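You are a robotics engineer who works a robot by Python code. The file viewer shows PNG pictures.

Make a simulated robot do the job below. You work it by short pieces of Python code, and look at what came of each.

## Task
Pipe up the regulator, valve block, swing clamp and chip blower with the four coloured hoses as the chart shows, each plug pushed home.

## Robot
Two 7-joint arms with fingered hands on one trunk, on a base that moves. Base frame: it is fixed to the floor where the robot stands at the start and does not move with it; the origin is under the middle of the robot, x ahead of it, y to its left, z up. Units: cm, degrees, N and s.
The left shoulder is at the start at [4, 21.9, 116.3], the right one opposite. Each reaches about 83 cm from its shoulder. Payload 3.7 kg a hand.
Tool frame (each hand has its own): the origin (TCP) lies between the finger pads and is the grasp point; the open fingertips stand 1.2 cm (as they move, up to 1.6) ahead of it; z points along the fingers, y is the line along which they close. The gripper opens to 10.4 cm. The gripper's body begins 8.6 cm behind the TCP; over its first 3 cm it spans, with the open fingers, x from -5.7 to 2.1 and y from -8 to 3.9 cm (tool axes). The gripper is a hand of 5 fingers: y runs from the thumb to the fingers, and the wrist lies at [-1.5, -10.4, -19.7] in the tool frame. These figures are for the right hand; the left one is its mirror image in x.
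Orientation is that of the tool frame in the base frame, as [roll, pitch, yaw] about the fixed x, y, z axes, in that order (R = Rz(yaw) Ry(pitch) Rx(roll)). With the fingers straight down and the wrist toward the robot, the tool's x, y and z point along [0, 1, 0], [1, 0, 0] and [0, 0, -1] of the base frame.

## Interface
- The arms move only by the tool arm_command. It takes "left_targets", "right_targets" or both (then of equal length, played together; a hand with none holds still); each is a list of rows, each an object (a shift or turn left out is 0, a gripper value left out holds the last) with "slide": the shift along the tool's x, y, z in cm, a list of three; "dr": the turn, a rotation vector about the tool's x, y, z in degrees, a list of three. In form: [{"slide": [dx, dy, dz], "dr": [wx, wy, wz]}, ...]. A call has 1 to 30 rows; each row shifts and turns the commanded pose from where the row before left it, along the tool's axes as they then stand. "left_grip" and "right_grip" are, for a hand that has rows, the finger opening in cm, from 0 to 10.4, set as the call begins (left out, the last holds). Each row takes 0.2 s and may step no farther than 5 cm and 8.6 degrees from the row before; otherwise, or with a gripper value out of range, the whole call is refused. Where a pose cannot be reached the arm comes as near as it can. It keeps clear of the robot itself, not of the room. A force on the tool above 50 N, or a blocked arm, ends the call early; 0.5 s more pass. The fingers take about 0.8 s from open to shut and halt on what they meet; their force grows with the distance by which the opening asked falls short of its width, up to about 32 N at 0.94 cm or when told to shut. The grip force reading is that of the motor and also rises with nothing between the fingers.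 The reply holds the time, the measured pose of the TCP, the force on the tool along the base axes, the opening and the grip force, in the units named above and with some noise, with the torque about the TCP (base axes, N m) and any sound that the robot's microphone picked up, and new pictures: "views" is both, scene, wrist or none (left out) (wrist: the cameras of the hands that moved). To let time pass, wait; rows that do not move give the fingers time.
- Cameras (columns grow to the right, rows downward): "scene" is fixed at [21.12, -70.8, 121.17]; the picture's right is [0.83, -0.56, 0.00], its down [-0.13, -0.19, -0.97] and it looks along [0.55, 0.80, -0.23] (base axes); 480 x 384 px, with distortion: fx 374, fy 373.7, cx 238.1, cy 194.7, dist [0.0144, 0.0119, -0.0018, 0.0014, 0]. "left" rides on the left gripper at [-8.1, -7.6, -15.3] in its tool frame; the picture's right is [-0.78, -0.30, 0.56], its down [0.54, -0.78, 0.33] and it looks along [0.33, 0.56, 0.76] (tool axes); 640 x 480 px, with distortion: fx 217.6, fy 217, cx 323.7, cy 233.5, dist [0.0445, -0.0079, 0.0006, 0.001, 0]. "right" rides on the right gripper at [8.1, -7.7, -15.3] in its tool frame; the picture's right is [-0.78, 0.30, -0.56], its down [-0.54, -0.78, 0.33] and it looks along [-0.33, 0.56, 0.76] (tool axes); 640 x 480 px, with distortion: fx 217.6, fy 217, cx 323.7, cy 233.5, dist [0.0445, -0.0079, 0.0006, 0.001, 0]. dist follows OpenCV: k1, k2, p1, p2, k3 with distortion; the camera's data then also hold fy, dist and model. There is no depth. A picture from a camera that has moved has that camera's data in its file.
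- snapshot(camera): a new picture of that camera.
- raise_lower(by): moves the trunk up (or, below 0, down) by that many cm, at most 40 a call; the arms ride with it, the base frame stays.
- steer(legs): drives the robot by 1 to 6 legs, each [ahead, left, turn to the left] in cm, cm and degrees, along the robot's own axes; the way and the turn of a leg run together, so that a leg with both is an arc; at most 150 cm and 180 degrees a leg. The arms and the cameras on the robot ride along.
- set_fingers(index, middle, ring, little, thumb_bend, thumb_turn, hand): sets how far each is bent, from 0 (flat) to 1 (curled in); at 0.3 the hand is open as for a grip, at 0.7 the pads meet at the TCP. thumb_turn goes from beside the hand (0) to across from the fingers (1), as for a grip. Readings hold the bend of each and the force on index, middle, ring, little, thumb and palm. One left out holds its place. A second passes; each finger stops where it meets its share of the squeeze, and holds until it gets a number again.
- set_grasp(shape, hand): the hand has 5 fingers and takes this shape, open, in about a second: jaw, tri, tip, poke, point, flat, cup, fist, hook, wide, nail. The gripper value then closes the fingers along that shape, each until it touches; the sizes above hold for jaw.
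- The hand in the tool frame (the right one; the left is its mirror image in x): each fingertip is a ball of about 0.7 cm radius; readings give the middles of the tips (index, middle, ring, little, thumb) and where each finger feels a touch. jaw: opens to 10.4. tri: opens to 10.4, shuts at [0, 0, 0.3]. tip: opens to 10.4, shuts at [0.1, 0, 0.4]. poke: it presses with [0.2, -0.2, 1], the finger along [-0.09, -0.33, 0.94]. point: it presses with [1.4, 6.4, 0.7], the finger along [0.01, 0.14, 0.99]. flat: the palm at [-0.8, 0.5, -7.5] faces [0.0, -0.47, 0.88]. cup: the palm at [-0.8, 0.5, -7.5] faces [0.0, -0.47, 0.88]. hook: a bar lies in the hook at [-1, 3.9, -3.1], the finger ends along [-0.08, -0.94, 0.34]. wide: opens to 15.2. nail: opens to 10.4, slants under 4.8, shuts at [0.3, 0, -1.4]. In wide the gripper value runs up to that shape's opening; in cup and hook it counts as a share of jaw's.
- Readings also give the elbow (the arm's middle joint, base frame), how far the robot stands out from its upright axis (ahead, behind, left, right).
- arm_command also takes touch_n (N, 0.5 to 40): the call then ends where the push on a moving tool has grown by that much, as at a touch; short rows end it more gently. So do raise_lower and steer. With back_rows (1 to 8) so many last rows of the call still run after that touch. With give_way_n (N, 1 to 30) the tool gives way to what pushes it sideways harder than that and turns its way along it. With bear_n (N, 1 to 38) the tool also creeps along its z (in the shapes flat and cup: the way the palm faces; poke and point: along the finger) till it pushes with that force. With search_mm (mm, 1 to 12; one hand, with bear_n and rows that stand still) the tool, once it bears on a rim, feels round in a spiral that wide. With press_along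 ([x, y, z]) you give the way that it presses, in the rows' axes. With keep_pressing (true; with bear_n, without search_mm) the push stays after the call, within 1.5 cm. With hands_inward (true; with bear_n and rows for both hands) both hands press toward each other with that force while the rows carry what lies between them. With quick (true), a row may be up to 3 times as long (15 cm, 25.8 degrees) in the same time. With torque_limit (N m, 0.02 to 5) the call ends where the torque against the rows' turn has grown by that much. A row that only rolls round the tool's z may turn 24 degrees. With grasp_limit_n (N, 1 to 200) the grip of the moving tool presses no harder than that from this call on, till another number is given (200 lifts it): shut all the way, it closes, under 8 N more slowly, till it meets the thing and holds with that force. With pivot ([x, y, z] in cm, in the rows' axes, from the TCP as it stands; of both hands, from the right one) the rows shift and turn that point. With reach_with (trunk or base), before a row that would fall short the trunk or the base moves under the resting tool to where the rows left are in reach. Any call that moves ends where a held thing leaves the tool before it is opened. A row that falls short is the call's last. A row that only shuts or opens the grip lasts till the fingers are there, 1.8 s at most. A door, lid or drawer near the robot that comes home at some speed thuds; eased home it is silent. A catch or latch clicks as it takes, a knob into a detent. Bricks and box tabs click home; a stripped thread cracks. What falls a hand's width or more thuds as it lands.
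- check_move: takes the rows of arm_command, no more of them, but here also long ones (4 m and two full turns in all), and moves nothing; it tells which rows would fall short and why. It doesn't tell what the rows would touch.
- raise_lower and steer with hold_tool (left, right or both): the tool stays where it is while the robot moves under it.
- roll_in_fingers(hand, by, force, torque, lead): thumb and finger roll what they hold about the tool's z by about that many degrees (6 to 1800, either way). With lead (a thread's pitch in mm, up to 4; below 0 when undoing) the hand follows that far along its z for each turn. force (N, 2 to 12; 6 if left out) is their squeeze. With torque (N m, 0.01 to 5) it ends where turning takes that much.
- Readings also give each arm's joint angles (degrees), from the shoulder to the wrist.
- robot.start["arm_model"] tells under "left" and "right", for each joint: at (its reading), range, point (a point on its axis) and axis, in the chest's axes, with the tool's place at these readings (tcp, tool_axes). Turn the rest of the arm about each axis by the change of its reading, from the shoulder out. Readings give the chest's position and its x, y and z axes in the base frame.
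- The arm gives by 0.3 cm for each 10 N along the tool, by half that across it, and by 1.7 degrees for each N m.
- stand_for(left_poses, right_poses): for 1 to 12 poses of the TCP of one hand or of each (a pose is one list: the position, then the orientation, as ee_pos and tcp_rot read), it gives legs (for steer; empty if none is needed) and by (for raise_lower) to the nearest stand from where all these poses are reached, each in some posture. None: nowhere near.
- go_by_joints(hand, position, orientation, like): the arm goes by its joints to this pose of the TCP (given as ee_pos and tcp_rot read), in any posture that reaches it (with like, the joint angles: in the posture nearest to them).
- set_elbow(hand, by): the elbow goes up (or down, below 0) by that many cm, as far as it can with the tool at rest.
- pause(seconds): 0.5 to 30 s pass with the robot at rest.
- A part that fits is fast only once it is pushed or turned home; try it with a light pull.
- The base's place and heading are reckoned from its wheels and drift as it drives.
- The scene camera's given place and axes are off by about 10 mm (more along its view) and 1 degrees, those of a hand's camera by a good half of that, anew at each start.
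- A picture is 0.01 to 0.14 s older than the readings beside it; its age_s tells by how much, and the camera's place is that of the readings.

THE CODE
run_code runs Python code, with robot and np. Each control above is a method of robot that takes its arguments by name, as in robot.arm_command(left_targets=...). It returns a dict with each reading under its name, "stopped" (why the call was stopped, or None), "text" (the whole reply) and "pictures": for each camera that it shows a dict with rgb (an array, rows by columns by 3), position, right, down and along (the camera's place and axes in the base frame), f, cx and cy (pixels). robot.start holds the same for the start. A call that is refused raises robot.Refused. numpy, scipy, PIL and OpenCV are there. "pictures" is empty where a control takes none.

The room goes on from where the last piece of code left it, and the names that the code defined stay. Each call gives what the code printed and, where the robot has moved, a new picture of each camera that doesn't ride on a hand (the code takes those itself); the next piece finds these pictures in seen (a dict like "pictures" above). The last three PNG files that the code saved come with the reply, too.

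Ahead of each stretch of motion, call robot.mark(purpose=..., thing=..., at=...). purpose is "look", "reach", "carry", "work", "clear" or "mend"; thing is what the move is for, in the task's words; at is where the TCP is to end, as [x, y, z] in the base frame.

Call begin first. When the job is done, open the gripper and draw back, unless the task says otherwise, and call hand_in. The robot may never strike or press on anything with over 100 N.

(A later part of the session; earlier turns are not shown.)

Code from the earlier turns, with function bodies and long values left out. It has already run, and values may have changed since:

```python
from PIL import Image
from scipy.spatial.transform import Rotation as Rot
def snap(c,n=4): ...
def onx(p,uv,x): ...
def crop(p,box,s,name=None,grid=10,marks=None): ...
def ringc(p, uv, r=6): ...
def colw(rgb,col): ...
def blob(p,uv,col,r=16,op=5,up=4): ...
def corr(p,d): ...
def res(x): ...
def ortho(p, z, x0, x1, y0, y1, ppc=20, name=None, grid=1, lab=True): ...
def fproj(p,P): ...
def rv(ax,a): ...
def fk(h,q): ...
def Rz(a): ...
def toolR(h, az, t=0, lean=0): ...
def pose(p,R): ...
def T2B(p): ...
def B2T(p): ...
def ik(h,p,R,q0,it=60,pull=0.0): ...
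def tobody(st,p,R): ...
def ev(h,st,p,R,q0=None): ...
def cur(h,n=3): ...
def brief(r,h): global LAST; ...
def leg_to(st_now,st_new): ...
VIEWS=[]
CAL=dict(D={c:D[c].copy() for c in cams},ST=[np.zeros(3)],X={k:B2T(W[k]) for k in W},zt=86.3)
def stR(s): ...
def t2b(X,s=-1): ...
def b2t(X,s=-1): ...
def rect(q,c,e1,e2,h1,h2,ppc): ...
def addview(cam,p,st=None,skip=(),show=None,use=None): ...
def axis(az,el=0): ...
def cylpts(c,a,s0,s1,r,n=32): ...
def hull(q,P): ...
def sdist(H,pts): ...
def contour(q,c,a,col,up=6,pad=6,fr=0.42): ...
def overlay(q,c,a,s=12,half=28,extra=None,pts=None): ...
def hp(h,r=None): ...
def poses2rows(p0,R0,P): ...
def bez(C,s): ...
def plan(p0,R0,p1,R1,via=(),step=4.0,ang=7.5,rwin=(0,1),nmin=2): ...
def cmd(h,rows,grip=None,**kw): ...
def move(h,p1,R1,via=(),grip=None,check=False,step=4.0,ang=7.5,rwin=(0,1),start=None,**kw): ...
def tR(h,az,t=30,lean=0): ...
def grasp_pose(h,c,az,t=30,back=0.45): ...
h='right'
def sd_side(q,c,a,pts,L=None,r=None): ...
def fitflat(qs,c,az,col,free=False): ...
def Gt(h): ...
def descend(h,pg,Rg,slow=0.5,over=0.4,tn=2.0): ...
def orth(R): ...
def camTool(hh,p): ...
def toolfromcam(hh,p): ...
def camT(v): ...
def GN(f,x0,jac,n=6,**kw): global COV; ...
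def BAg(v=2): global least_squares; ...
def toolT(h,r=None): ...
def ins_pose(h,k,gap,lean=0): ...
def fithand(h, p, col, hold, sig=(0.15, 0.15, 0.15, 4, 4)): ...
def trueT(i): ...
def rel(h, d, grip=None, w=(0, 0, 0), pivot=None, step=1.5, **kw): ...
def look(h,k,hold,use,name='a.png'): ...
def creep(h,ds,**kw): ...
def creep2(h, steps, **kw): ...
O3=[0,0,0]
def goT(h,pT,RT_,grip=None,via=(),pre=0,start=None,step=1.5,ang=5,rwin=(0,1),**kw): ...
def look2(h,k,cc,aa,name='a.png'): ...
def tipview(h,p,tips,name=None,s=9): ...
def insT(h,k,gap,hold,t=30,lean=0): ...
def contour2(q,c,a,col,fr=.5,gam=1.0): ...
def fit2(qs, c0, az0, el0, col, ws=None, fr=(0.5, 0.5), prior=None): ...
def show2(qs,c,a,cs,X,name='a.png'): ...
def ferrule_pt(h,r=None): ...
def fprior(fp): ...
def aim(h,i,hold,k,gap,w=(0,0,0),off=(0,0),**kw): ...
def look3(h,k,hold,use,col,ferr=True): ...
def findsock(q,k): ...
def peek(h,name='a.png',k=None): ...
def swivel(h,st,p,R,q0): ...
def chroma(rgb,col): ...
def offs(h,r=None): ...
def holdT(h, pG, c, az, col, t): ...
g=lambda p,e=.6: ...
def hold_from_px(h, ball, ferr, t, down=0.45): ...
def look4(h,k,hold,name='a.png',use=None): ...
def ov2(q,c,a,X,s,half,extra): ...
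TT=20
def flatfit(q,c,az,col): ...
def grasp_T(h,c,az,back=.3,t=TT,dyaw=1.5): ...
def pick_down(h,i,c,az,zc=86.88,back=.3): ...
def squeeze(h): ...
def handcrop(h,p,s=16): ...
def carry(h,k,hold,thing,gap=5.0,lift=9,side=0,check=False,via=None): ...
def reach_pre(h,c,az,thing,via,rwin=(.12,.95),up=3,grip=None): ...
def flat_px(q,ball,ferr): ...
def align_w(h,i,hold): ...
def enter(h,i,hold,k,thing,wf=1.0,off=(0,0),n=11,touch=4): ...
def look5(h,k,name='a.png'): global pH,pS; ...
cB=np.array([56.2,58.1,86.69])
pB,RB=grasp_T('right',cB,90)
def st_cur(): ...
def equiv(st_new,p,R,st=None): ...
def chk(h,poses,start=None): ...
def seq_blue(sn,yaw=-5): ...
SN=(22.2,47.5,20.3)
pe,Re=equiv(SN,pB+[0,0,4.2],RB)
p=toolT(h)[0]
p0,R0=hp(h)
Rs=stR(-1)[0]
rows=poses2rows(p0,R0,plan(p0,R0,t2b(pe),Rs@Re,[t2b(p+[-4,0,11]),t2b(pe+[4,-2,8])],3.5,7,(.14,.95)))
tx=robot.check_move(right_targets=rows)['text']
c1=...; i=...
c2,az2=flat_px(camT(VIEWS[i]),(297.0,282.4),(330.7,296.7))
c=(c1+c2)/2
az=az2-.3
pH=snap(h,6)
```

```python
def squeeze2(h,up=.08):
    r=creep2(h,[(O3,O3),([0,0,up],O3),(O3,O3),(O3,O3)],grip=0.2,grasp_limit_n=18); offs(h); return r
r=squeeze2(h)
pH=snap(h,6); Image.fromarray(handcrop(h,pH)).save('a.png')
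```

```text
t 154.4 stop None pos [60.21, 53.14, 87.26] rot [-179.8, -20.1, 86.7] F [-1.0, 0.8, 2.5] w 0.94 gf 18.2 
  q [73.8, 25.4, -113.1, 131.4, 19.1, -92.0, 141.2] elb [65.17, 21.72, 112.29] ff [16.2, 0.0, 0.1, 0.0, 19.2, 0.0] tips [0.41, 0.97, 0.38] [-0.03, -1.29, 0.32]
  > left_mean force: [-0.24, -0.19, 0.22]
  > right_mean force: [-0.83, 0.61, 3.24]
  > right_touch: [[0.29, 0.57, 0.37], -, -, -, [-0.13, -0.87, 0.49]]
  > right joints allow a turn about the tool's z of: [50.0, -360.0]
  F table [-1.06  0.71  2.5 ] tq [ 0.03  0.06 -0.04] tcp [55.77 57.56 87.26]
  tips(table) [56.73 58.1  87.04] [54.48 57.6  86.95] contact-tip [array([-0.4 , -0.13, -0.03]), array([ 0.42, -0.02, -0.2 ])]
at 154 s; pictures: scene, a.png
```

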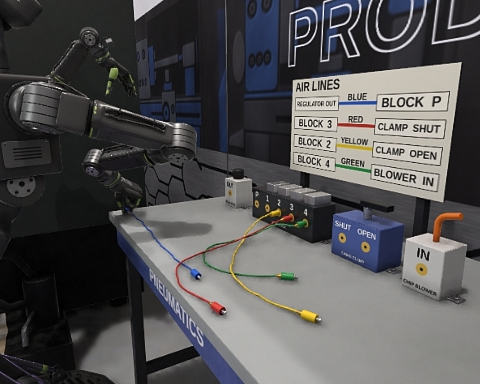

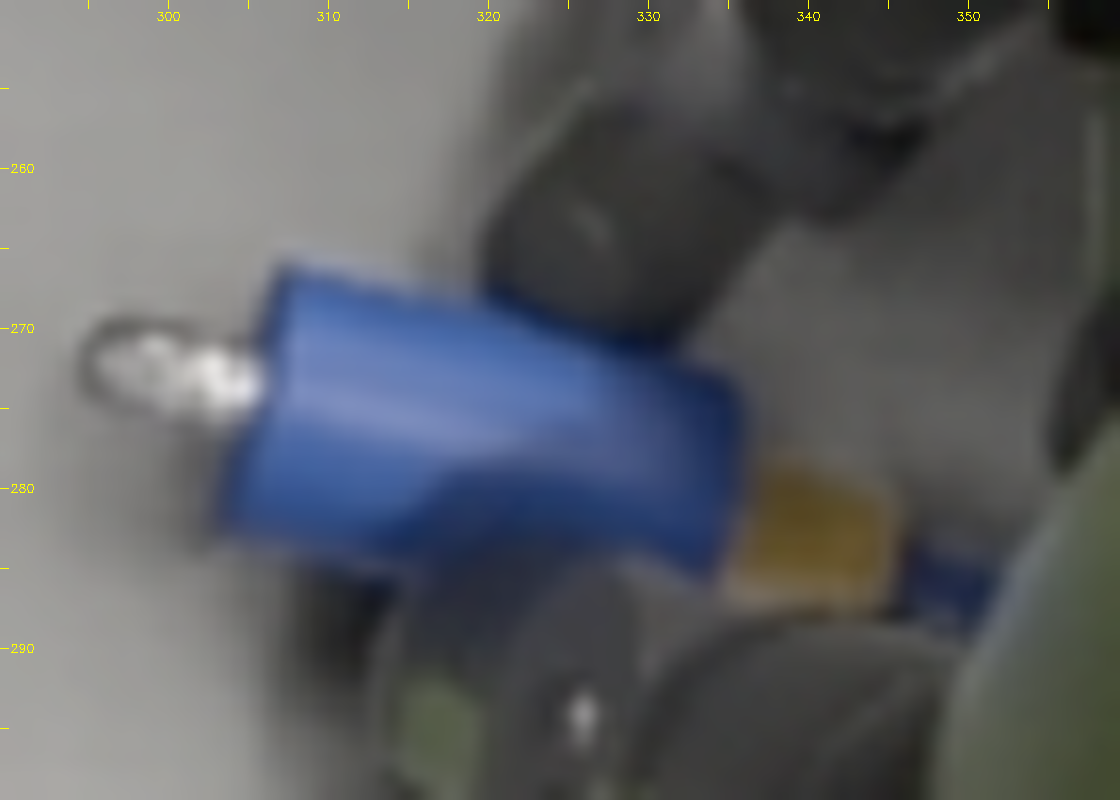

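```python
HOLD=hold_from_px(h,(297.6,272.3),(340,282.8),TT,down=.58); print(HOLD, toolT(h)[1]@HOLD['a'])
p=toolT(h)[0]; pT,RT_=insT(h,'OUT',5,HOLD,t=TT); print(pT,Rot.from_matrix(RT_).as_euler('xyz',degrees=True))
via=[p+[2,-1,9],pT+[-9,1,5]]
r=carry(h,'OUT',HOLD,'blue hose plug to regulator OUT',via=via)
if r:
    i,pS=look4(h,'OUT',HOLD,use=['OUT','P','1'])
    Image.fromarray(handcrop(h,VIEWS[i]['p'])).save('b.png')
```

```text
ball-ferrule 3.83
{'c': array([ 0.33, -0.18,  0.74]), 'a': array([ 0.93, -0.15,  0.34])} [-0.18  0.98  0.  ]
[82.66 47.81 91.4 ] [180.   -20.    -8.77]
19 right hand would fall short: row 16 (row 16: joint 6, 7 at its end (1 is at the shoulder); short by 1.7 cm and 7.0 degrees; another posture of the arm reaches the last pose; with reach_with the robot looks for a place from which the rows are in reach)
right fingertips at the last pose, as now bent (base frame): [[86.7, 40.1, 91.4], [83.8, 42.2, 96.7], [82.1, 42.9, 96.8], [80.9, 43.2, 97.0], [86.8, 42.5, 91.4]]
at 154 s; pictures: scene
```

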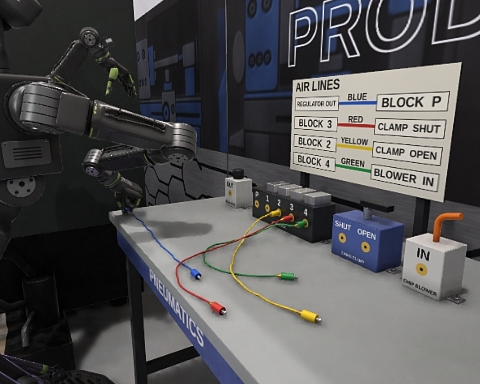

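```python
def carry2(h,k,hold,thing,via,gap=5.0,rwin=(.08,1.0),check=False,dyaw=0,step=3.0):
    pT,RT_=insT(h,k,gap,hold,t=TT); RT_=Rz(dyaw)@RT_; p0,R0=hp(h); Rs=stR(-1)[0]
    rows=poses2rows(p0,R0,plan(p0,R0,t2b(pT+[0,0,.2]),Rs@RT_,[t2b(v) for v in via],step,6.5,rwin))
    tx=robot.check_move(**{h+'_targets':rows})['text']
    if check or not tx.startswith('every row'): print(len(rows),tx); return None
    robot.mark(purpose='carry',thing=thing,at=[float(v) for v in t2b(pT)])
    r=cmd(h,rows); offs(h); return r
via=[p+[3,-1,9],pT+[-6,1,4]]
r=carry2(h,'OUT',HOLD,'blue hose plug to regulator OUT',via,gap=4.5,rwin=(.1,1))
if r:
    i,pS=look4(h,'OUT',HOLD,use=['OUT','P','1'])
    Image.fromarray(handcrop(h,VIEWS[i]['p'])).save('b.png')
```

```text
t 158.7 stop None pos [86.7, 41.04, 91.36] rot [179.8, -20.2, -13.0] F [0.2, -0.4, 0.4] w 1.05 gf 7.8 
  q [76.1, 14.4, -87.6, 61.6, 51.5, -114.8, 168.7] elb [66.0, 27.88, 113.66] ff [7.8, 0.0, 0.0, 0.0, 7.8, 0.1] tips [0.13, 1.14, 0.38] [-0.03, -1.29, 0.32]
  > right_touch: [[0.03, 0.62, 0.52], -, -, -, [0.07, -0.85, 0.33]]
  > right joints allow a turn about the tool's z of: [0.0, -170.0]
  tips(table) [83.26 46.54 91.05] [83.44 48.97 91.05] contact-tip [array([ 0.03,  0.52, -0.17]), array([ 0.03, -0.45,  0.03])]
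right 37 {'OUT': 1.27}
tcp [83.36 47.79 91.31] [83.25 47.72 91.36] tip-socket [-4.3  -0.02 -0.08] axis [1.   0.   0.01]
at 159 s; pictures: scene, a.png, b.png
```

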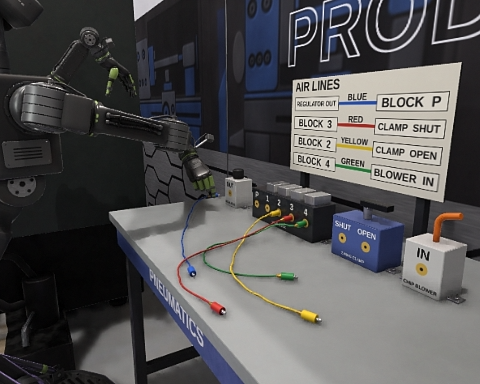

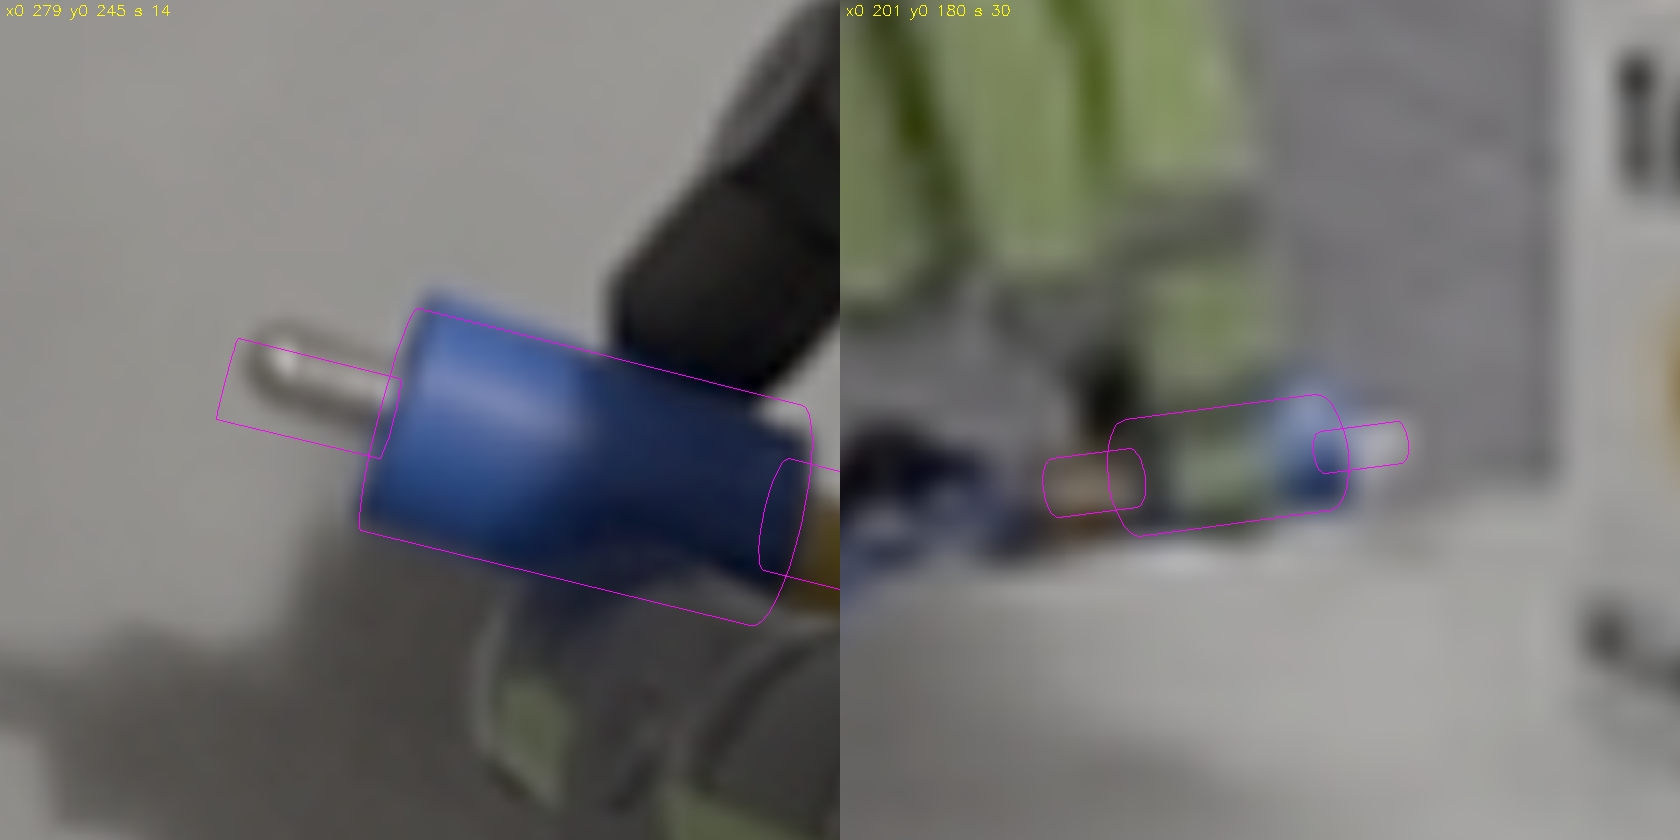

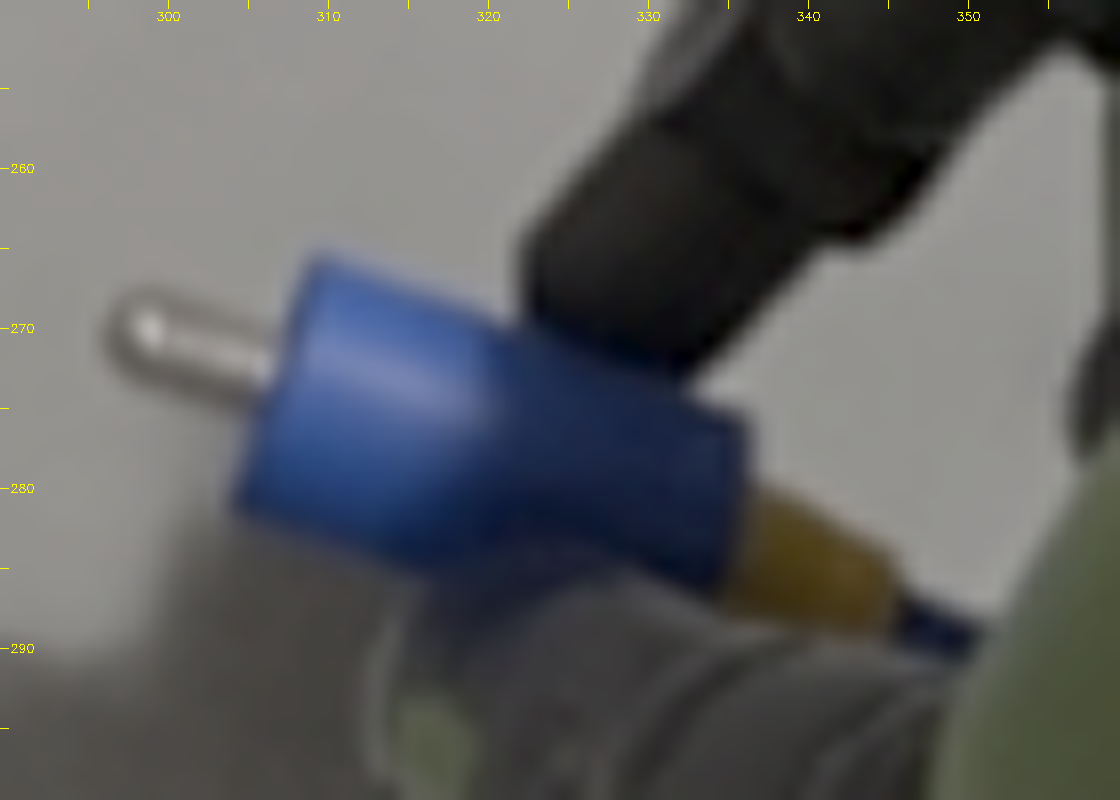

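```python
HOLD=hold_from_px(h,(299.1,270.2),(340.0,285.0),TT,down=.58); print(HOLD)
w=align_w(h,i,HOLD); print(w); w[2]-=1.0
PURP,THING='carry','blue hose plug to regulator OUT'
r=aim(h,i,HOLD,'OUT',0.8,w=w,off=(0,.05)); offs(h)
i,pS=look4(h,'OUT',HOLD); Image.fromarray(handcrop(h,VIEWS[i]['p'])).save('b.png')
```

```text
ball-ferrule 3.79
{'c': array([ 0.27, -0.17,  0.71]), 'a': array([ 0.94, -0.04,  0.34])}
[-0.    0.41  6.17]
shift [3.59 0.01 0.15] axis [ 1.   -0.02  0.  ]
t 160.3 stop None pos [90.53, 41.01, 91.58] rot [179.6, -19.8, -8.2] F [0.1, -0.3, -0.5] w 0.97 gf 8.5 
  q [77.6, 11.9, -88.8, 52.1, 49.0, -108.1, 158.2] elb [66.01, 29.67, 114.33] ff [7.7, 0.0, 0.0, 0.0, 7.5, 0.0] tips [0.16, 1.09, 0.38] [-0.14, -1.37, 0.34]
  > right_touch: [[0.07, 0.63, 0.45], -, -, -, [-0.13, -0.9, 0.4]]
  > right joints allow a turn about the tool's z of: [40.0, -160.0]
  tips(table) [87.28 46.89 91.28] [87.14 49.37 91.2 ] contact-tip [array([-0.03,  0.46, -0.1 ]), array([-0.  , -0.47, -0.05])]
right 38 {}
tcp [87.1  48.01 91.55] [87.07 48.   91.58] tip-socket [-0.64  0.21  0.13] axis [ 1.   -0.02 -0.  ]
at 160 s; pictures: scene, a.png, b.png
```

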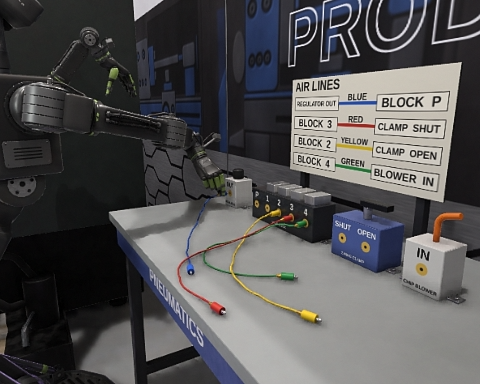

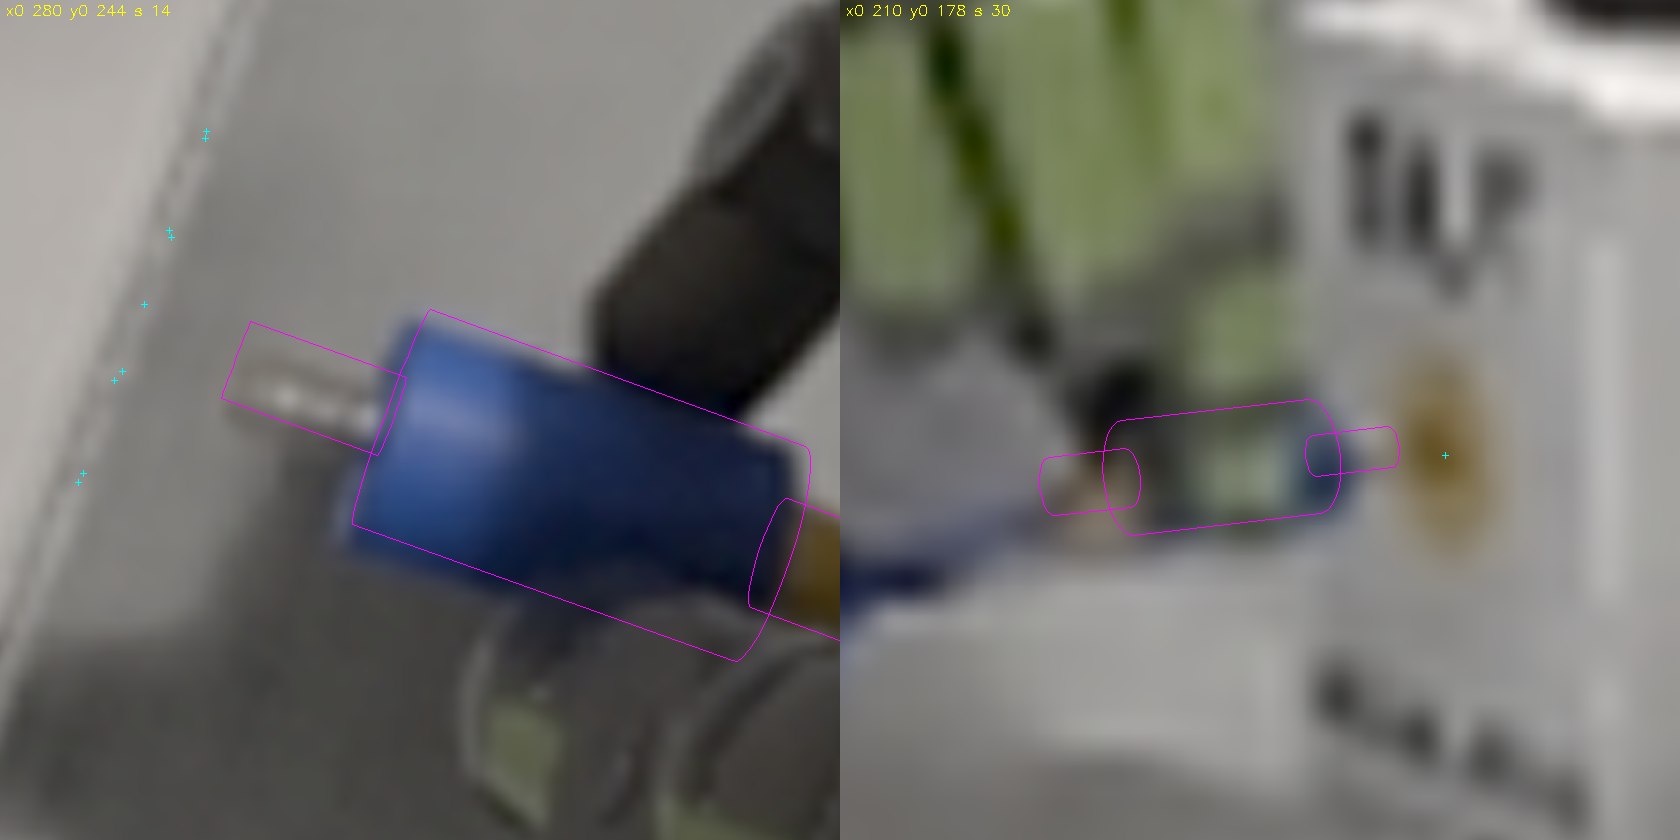

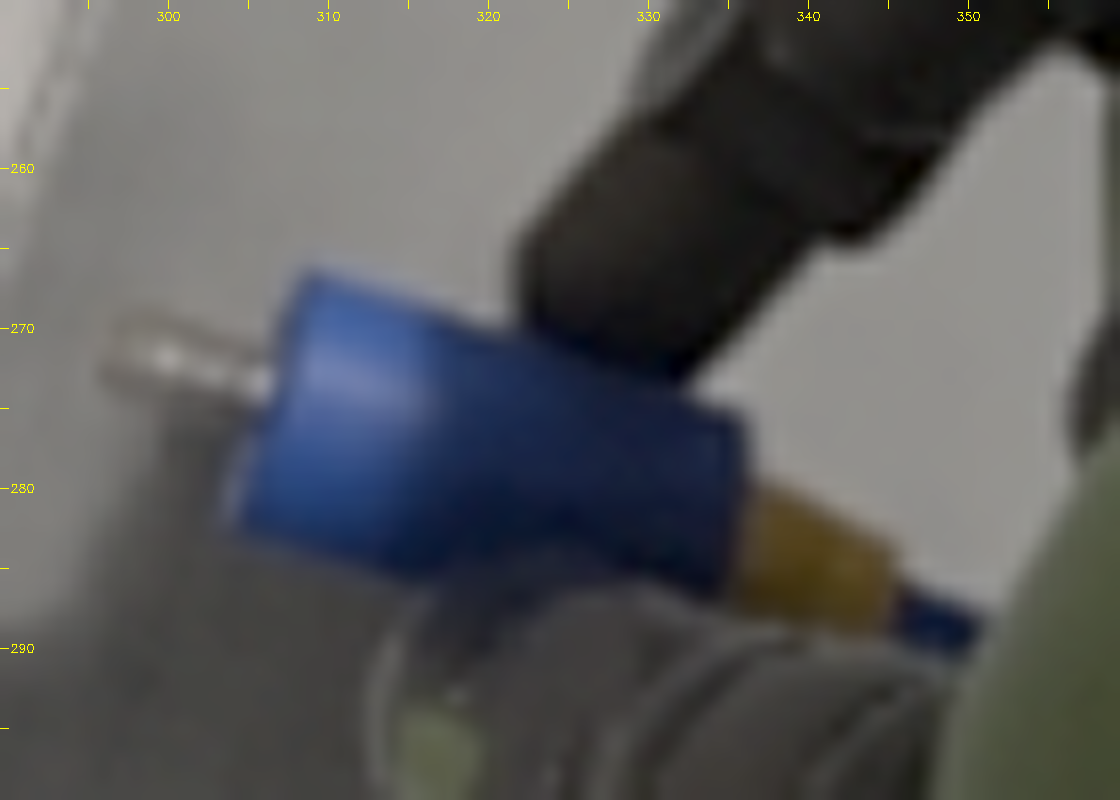

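```python
HOLD=hold_from_px(h,(298.7,271.6),(340.3,284.9),TT,down=.6); print(HOLD)
r=enter(h,i,HOLD,'OUT','blue hose plug into regulator OUT',wf=1.5,off=(0.02,.06),n=10)
i=look5(h,'OUT')
```

```text
ball-ferrule 3.81
{'c': array([ 0.25, -0.22,  0.73]), 'a': array([ 0.94, -0.08,  0.34])}
turn [ 0.   -0.27 -1.65] to socket [ 0.64 -0.25 -0.07]
t 163.2 stop stopped in row 12 (right hand): the force on the tool changed by as much as was asked; the commanded pose now lies on the row's line, as far along as the tool got pos [91.39, 40.65, 91.66] rot [180.0, -20.0, -9.9] F [-1.2, 0.3, 1.4] w 0.95 gf 17.2 
  q [77.8, 10.6, -88.4, 47.8, 48.6, -107.0, 157.0] elb [66.06, 30.45, 114.47] ff [14.6, 0.0, 0.0, 0.1, 15.7, 0.0] tips [0.16, 1.09, 0.38] [-0.06, -1.21, 0.25]
  > right_touch: [[0.11, 0.58, 0.58], -, -, -, [-0.07, -0.69, 0.36]]
  > right joints allow a turn about the tool's z of: [30.0, -160.0]
  > stopped in row 12 (right hand): the force on the tool changed by as much as was asked; the commanded pose now lies on the row's line, as far along as the tool got
  F table [-1.22  0.2   1.4 ] tq [-0.03 -0.    0.02] tcp [87.96 47.71 91.66]
  tips(table) [88.14 46.6  91.36] [88.1  48.91 91.4 ] contact-tip [array([ 0.07,  0.51, -0.21]), array([-0.02, -0.52, -0.11])]
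right 39 {}
tcp [88.02 47.78 91.62] [87.96 47.71 91.66]
at 163 s; pictures: scene, a.png
```

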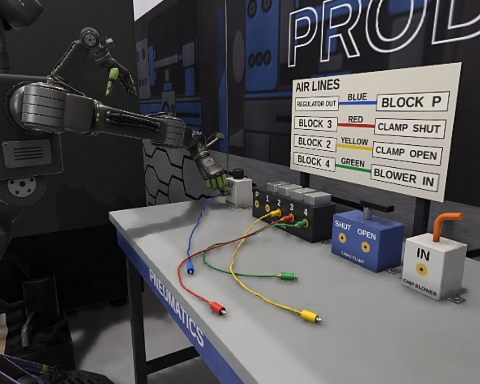

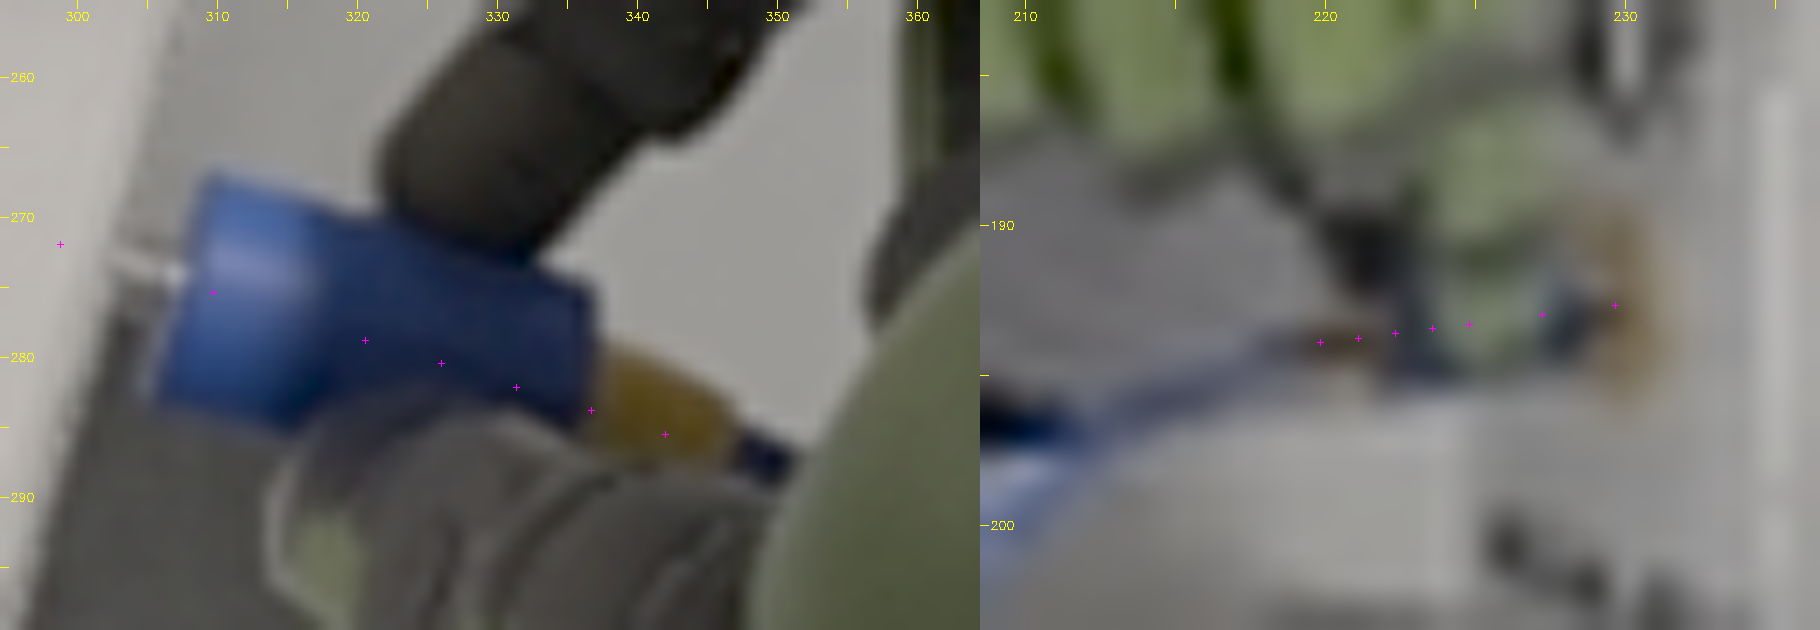

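```python
r=creep2(h,[([.12,.025,0],(0,0,-.55))]*8,touch_n=20); offs(h)
i=look5(h,'OUT')
```

```text
t 165.5 stop None pos [91.95, 40.83, 91.68] rot [179.5, -19.5, -13.9] F [-13.5, 0.8, 1.9] w 0.85 gf 18.2 
  q [78.1, 4.6, -87.8, 34.6, 48.5, -105.5, 154.5] elb [64.99, 33.26, 114.54] ff [16.7, 0.1, 0.1, 0.0, 16.1, 0.0] tips [0.07, 1.02, 0.42] [-0.2, -1.1, 0.26]
  > right_touch: [[0.07, 0.75, 0.56], -, -, -, [-0.13, -0.7, 0.46]]
  > right joints allow a turn about the tool's z of: [10.0, -160.0]
  F table [-13.52  -0.31   1.9 ] tq [-0.02  0.05  0.02] tcp [88.5  47.94 91.68]
  tips(table) [88.54 46.89 91.32] [88.58 49.04 91.36] contact-tip [array([ 0.09,  0.26, -0.13]), array([ 0.07, -0.42, -0.16])]
right 40 {}
tcp [88.66 48.12 91.64] [88.5  47.94 91.68]
at 166 s; pictures: scene, a.png
```

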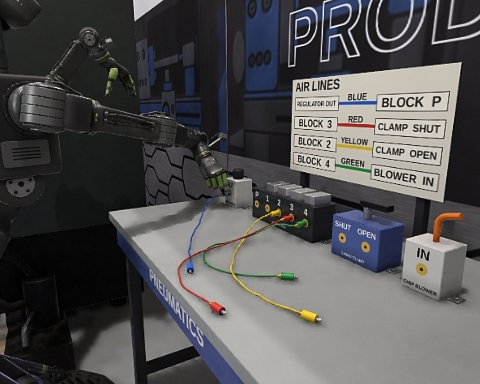

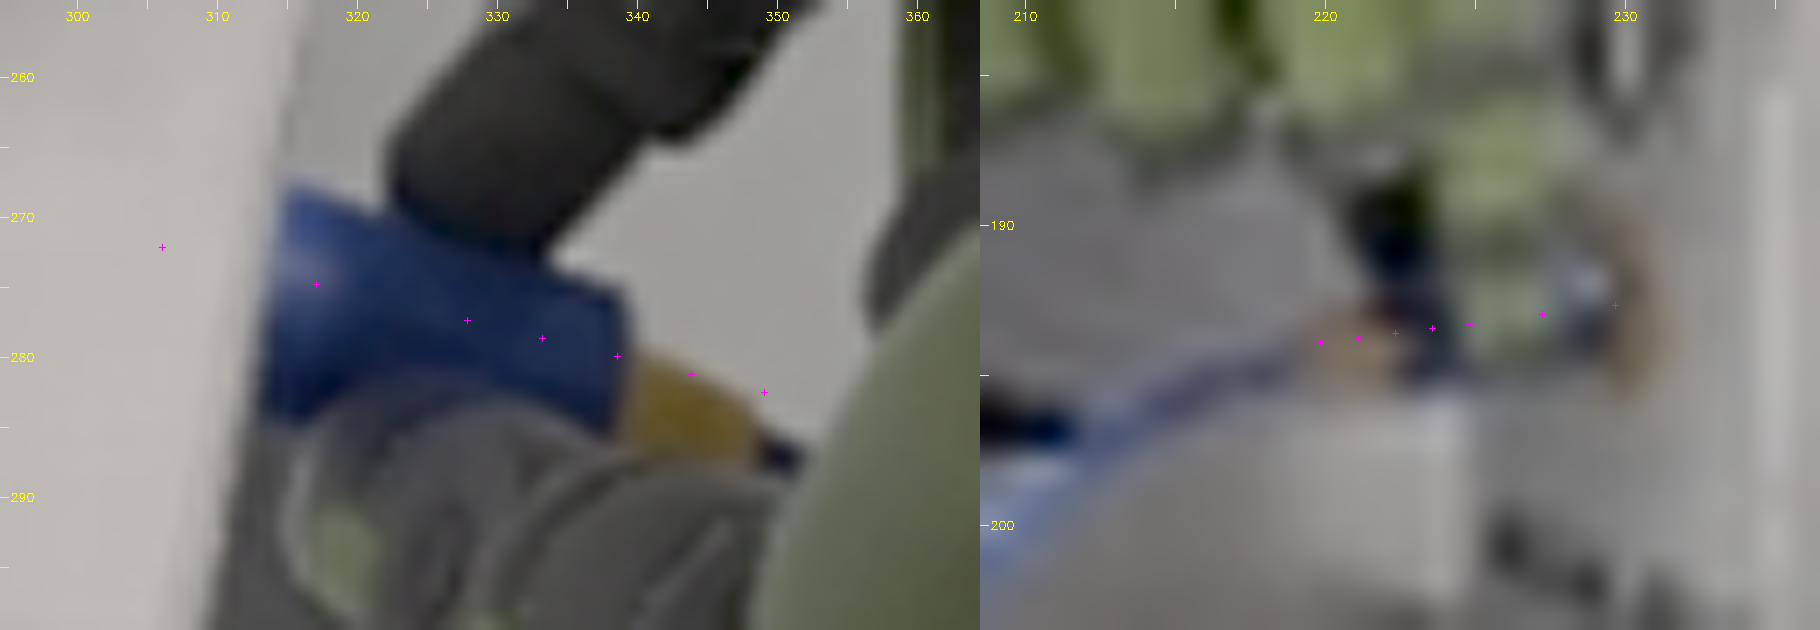

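```python
r=creep2(h,[([.12,-.01,0],O3)]*4,touch_n=12); offs(h)
i=look5(h,'OUT')
```

```text
t 166.7 stop None pos [92.3, 40.78, 91.74] rot [179.5, -19.4, -14.0] F [-14.4, 0.4, 2.1] w 0.84 gf 17.3 
  q [78.3, 3.2, -87.9, 31.4, 48.3, -104.5, 152.9] elb [64.96, 34.58, 114.61] ff [17.2, 0.0, 0.0, 0.0, 15.4, 0.0] tips [0.07, 1.02, 0.42] [-0.2, -1.1, 0.26]
  > right_touch: [[0.03, 0.7, 0.51], -, -, -, [-0.06, -0.72, 0.42]]
  > right joints allow a turn about the tool's z of: [10.0, -160.0]
  > heard: snap
  F table [-14.38  -0.79   2.1 ] tq [-0.01  0.05  0.  ] tcp [88.86 47.92 91.74]
  tips(table) [88.89 46.87 91.38] [88.94 49.02 91.42] contact-tip [array([ 0.04,  0.32, -0.1 ]), array([ 0.12, -0.41, -0.1 ])]
right 41 {}
tcp [88.97 47.98 91.61] [88.86 47.92 91.74]
at 167 s; pictures: scene, a.png
```

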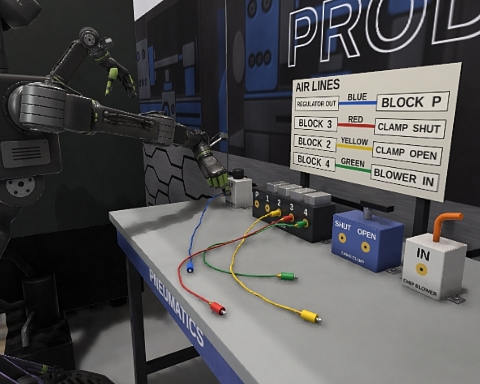

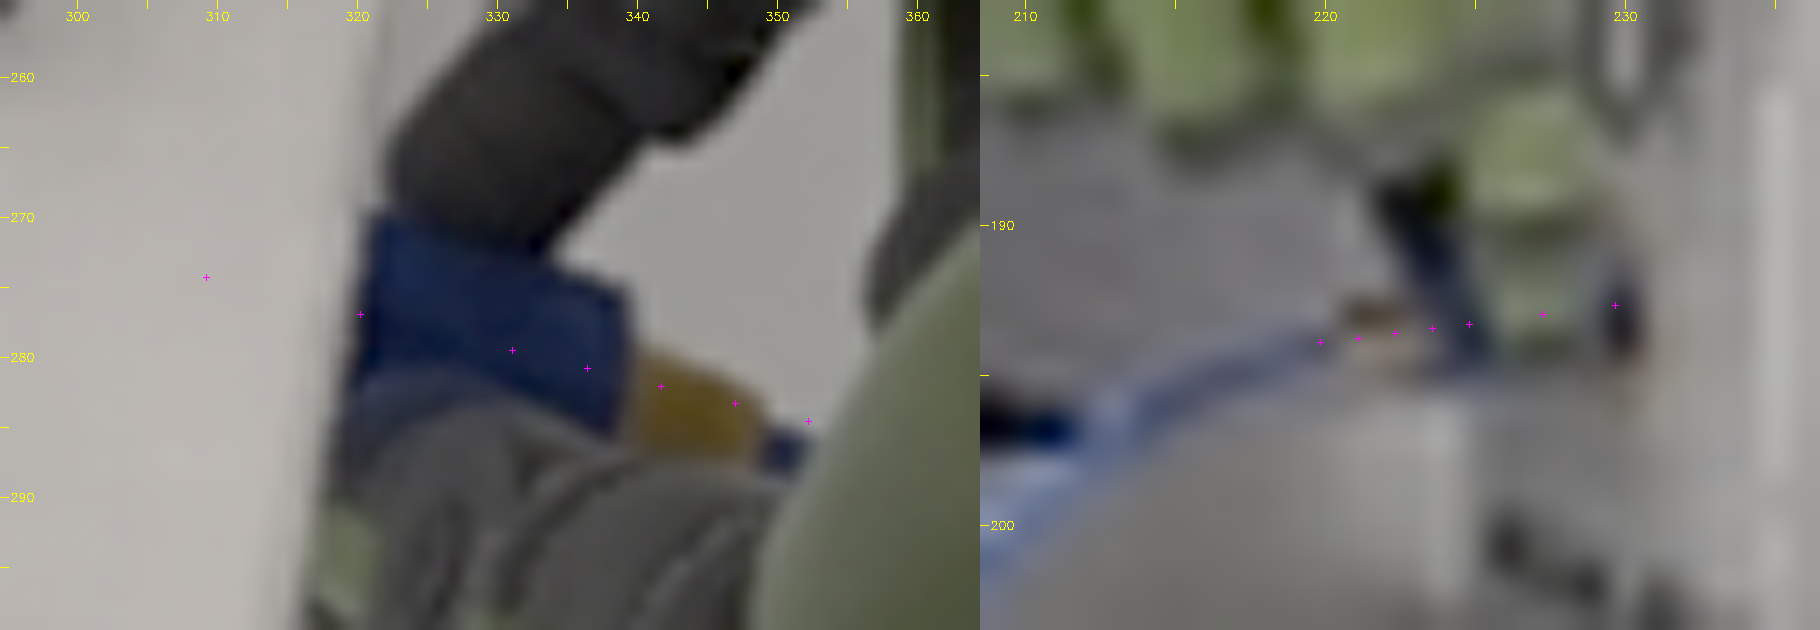

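```python
r=creep2(h,[([.12,0,0],O3)]*2,touch_n=10); offs(h)
i=look5(h,'OUT')
```

```text
t 167.6 stop None pos [92.72, 40.65, 91.77] rot [179.5, -19.5, -14.1] F [-14.4, -1.0, 6.8] w 0.86 gf 18.1 
  q [78.4, 2.0, -88.0, 28.5, 48.1, -103.4, 151.7] elb [64.49, 34.95, 114.88] ff [17.1, 0.0, 0.1, 0.0, 15.5, 0.0] tips [0.07, 1.02, 0.42] [-0.4, -1.02, 0.23]
  > right_touch: [[-0.01, 0.69, 0.6], -, -, -, [-0.42, -0.56, 0.31]]
  > right joints allow a turn about the tool's z of: [0.0, -160.0]
  F table [-14.27  -2.18   6.8 ] tq [-0.06  0.08 -0.06] tcp [89.29 47.82 91.77]
  tips(table) [89.32 46.78 91.41] [89.16 48.87 91.41] contact-tip [array([ 0.04,  0.33, -0.2 ]), array([-0.07, -0.46, -0.08])]
right 42 {}
tcp [89.24 48.01 91.67] [89.29 47.82 91.77]
at 168 s; pictures: scene, a.png
```

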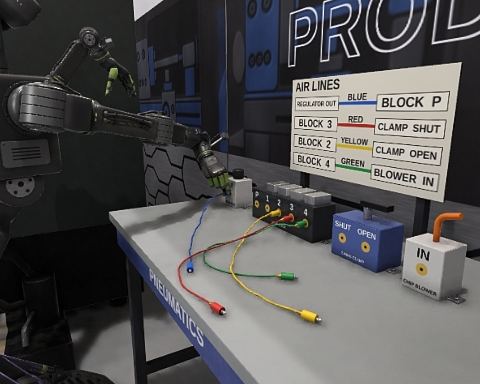

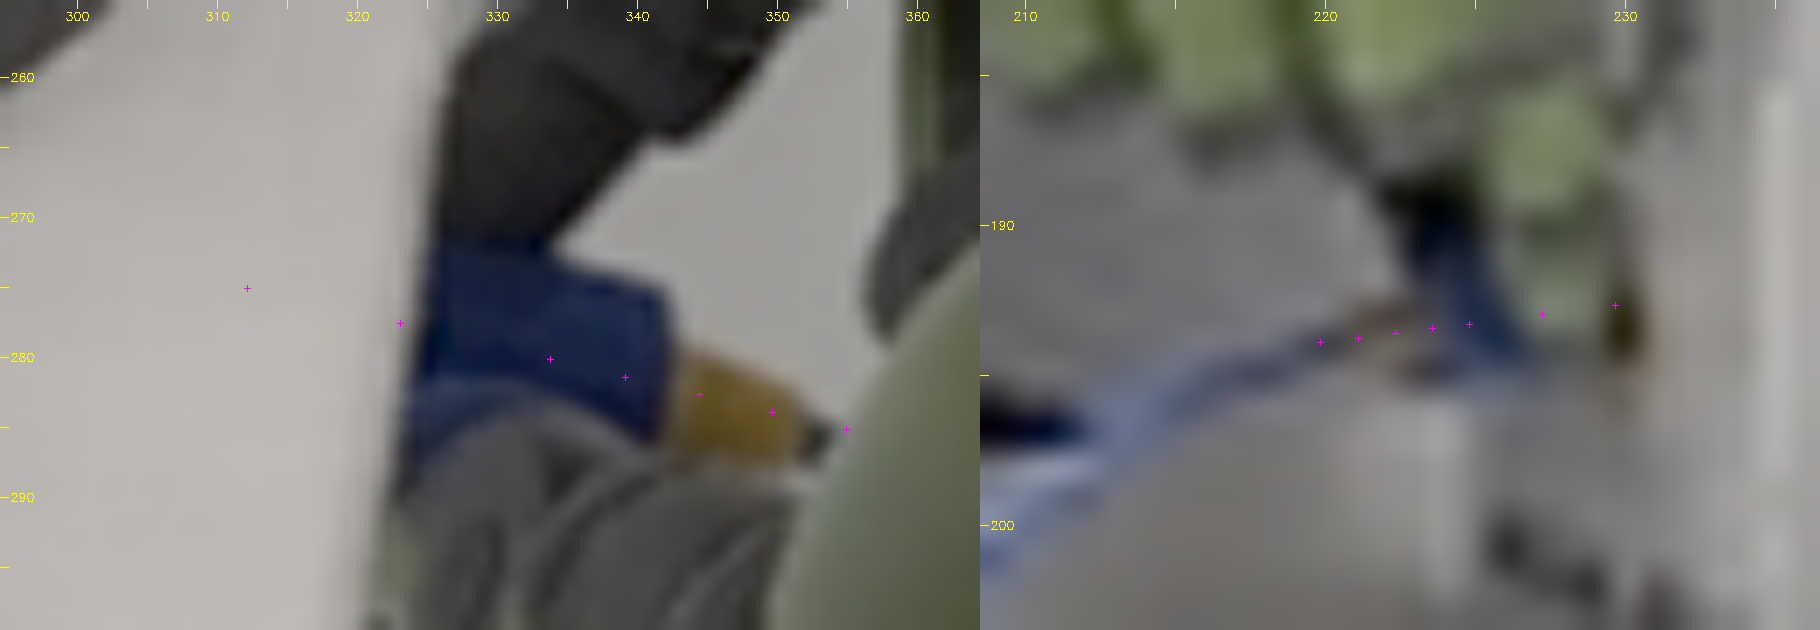

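```python
robot.mark(purpose='work',thing='light pull on the blue plug in regulator OUT',at=[float(v) for v in t2b(toolT(h)[0]-[.5,0,0])])
r=creep2(h,[([-.25,-.02,0.02],O3)]*3+[([-.13,0,0],O3)]*3); offs(h)
i=look5(h,'OUT')
pS=snap('scene',16); qs=camT(dict(cam='scene',p=pS,st=0))
Image.fromarray(crop(g(qs,.8),(150,180,350,340),7)).save('b.png')
Image.fromarray(ortho(qs,86.5,46,92,-35,50,14,grid=5)).save('c.png')
```

```text
t 169.2 stop None pos [92.27, 40.84, 91.74] rot [179.8, -20.1, -14.0] F [2.2, -0.1, 1.4] w 0.86 gf 18.7 
  q [78.1, 5.7, -87.4, 36.9, 48.0, -106.1, 155.5] elb [65.16, 32.93, 114.54] ff [14.3, 0.1, 0.0, 0.0, 15.0, 0.0] tips [0.29, 1.03, 0.4] [-0.08, -1.16, 0.22]
  > right_touch: [[0.16, 0.59, 0.5], -, -, -, [-0.05, -0.72, 0.47]]
  > right joints allow a turn about the tool's z of: [10.0, -160.0]
  F table [2.2  0.08 1.4 ] tq [0.01 0.   0.  ] tcp [88.82 47.97 91.74]
  tips(table) [89.06 46.89 91.47] [89.01 49.12 91.5 ] contact-tip [array([-0.02,  0.45, -0.14]), array([ 0.04, -0.45, -0.22])]
right 43 {}
tcp [88.91 47.95 91.74] [88.82 47.97 91.74]
at 169 s; pictures: scene, a.png, b.png, c.png
```

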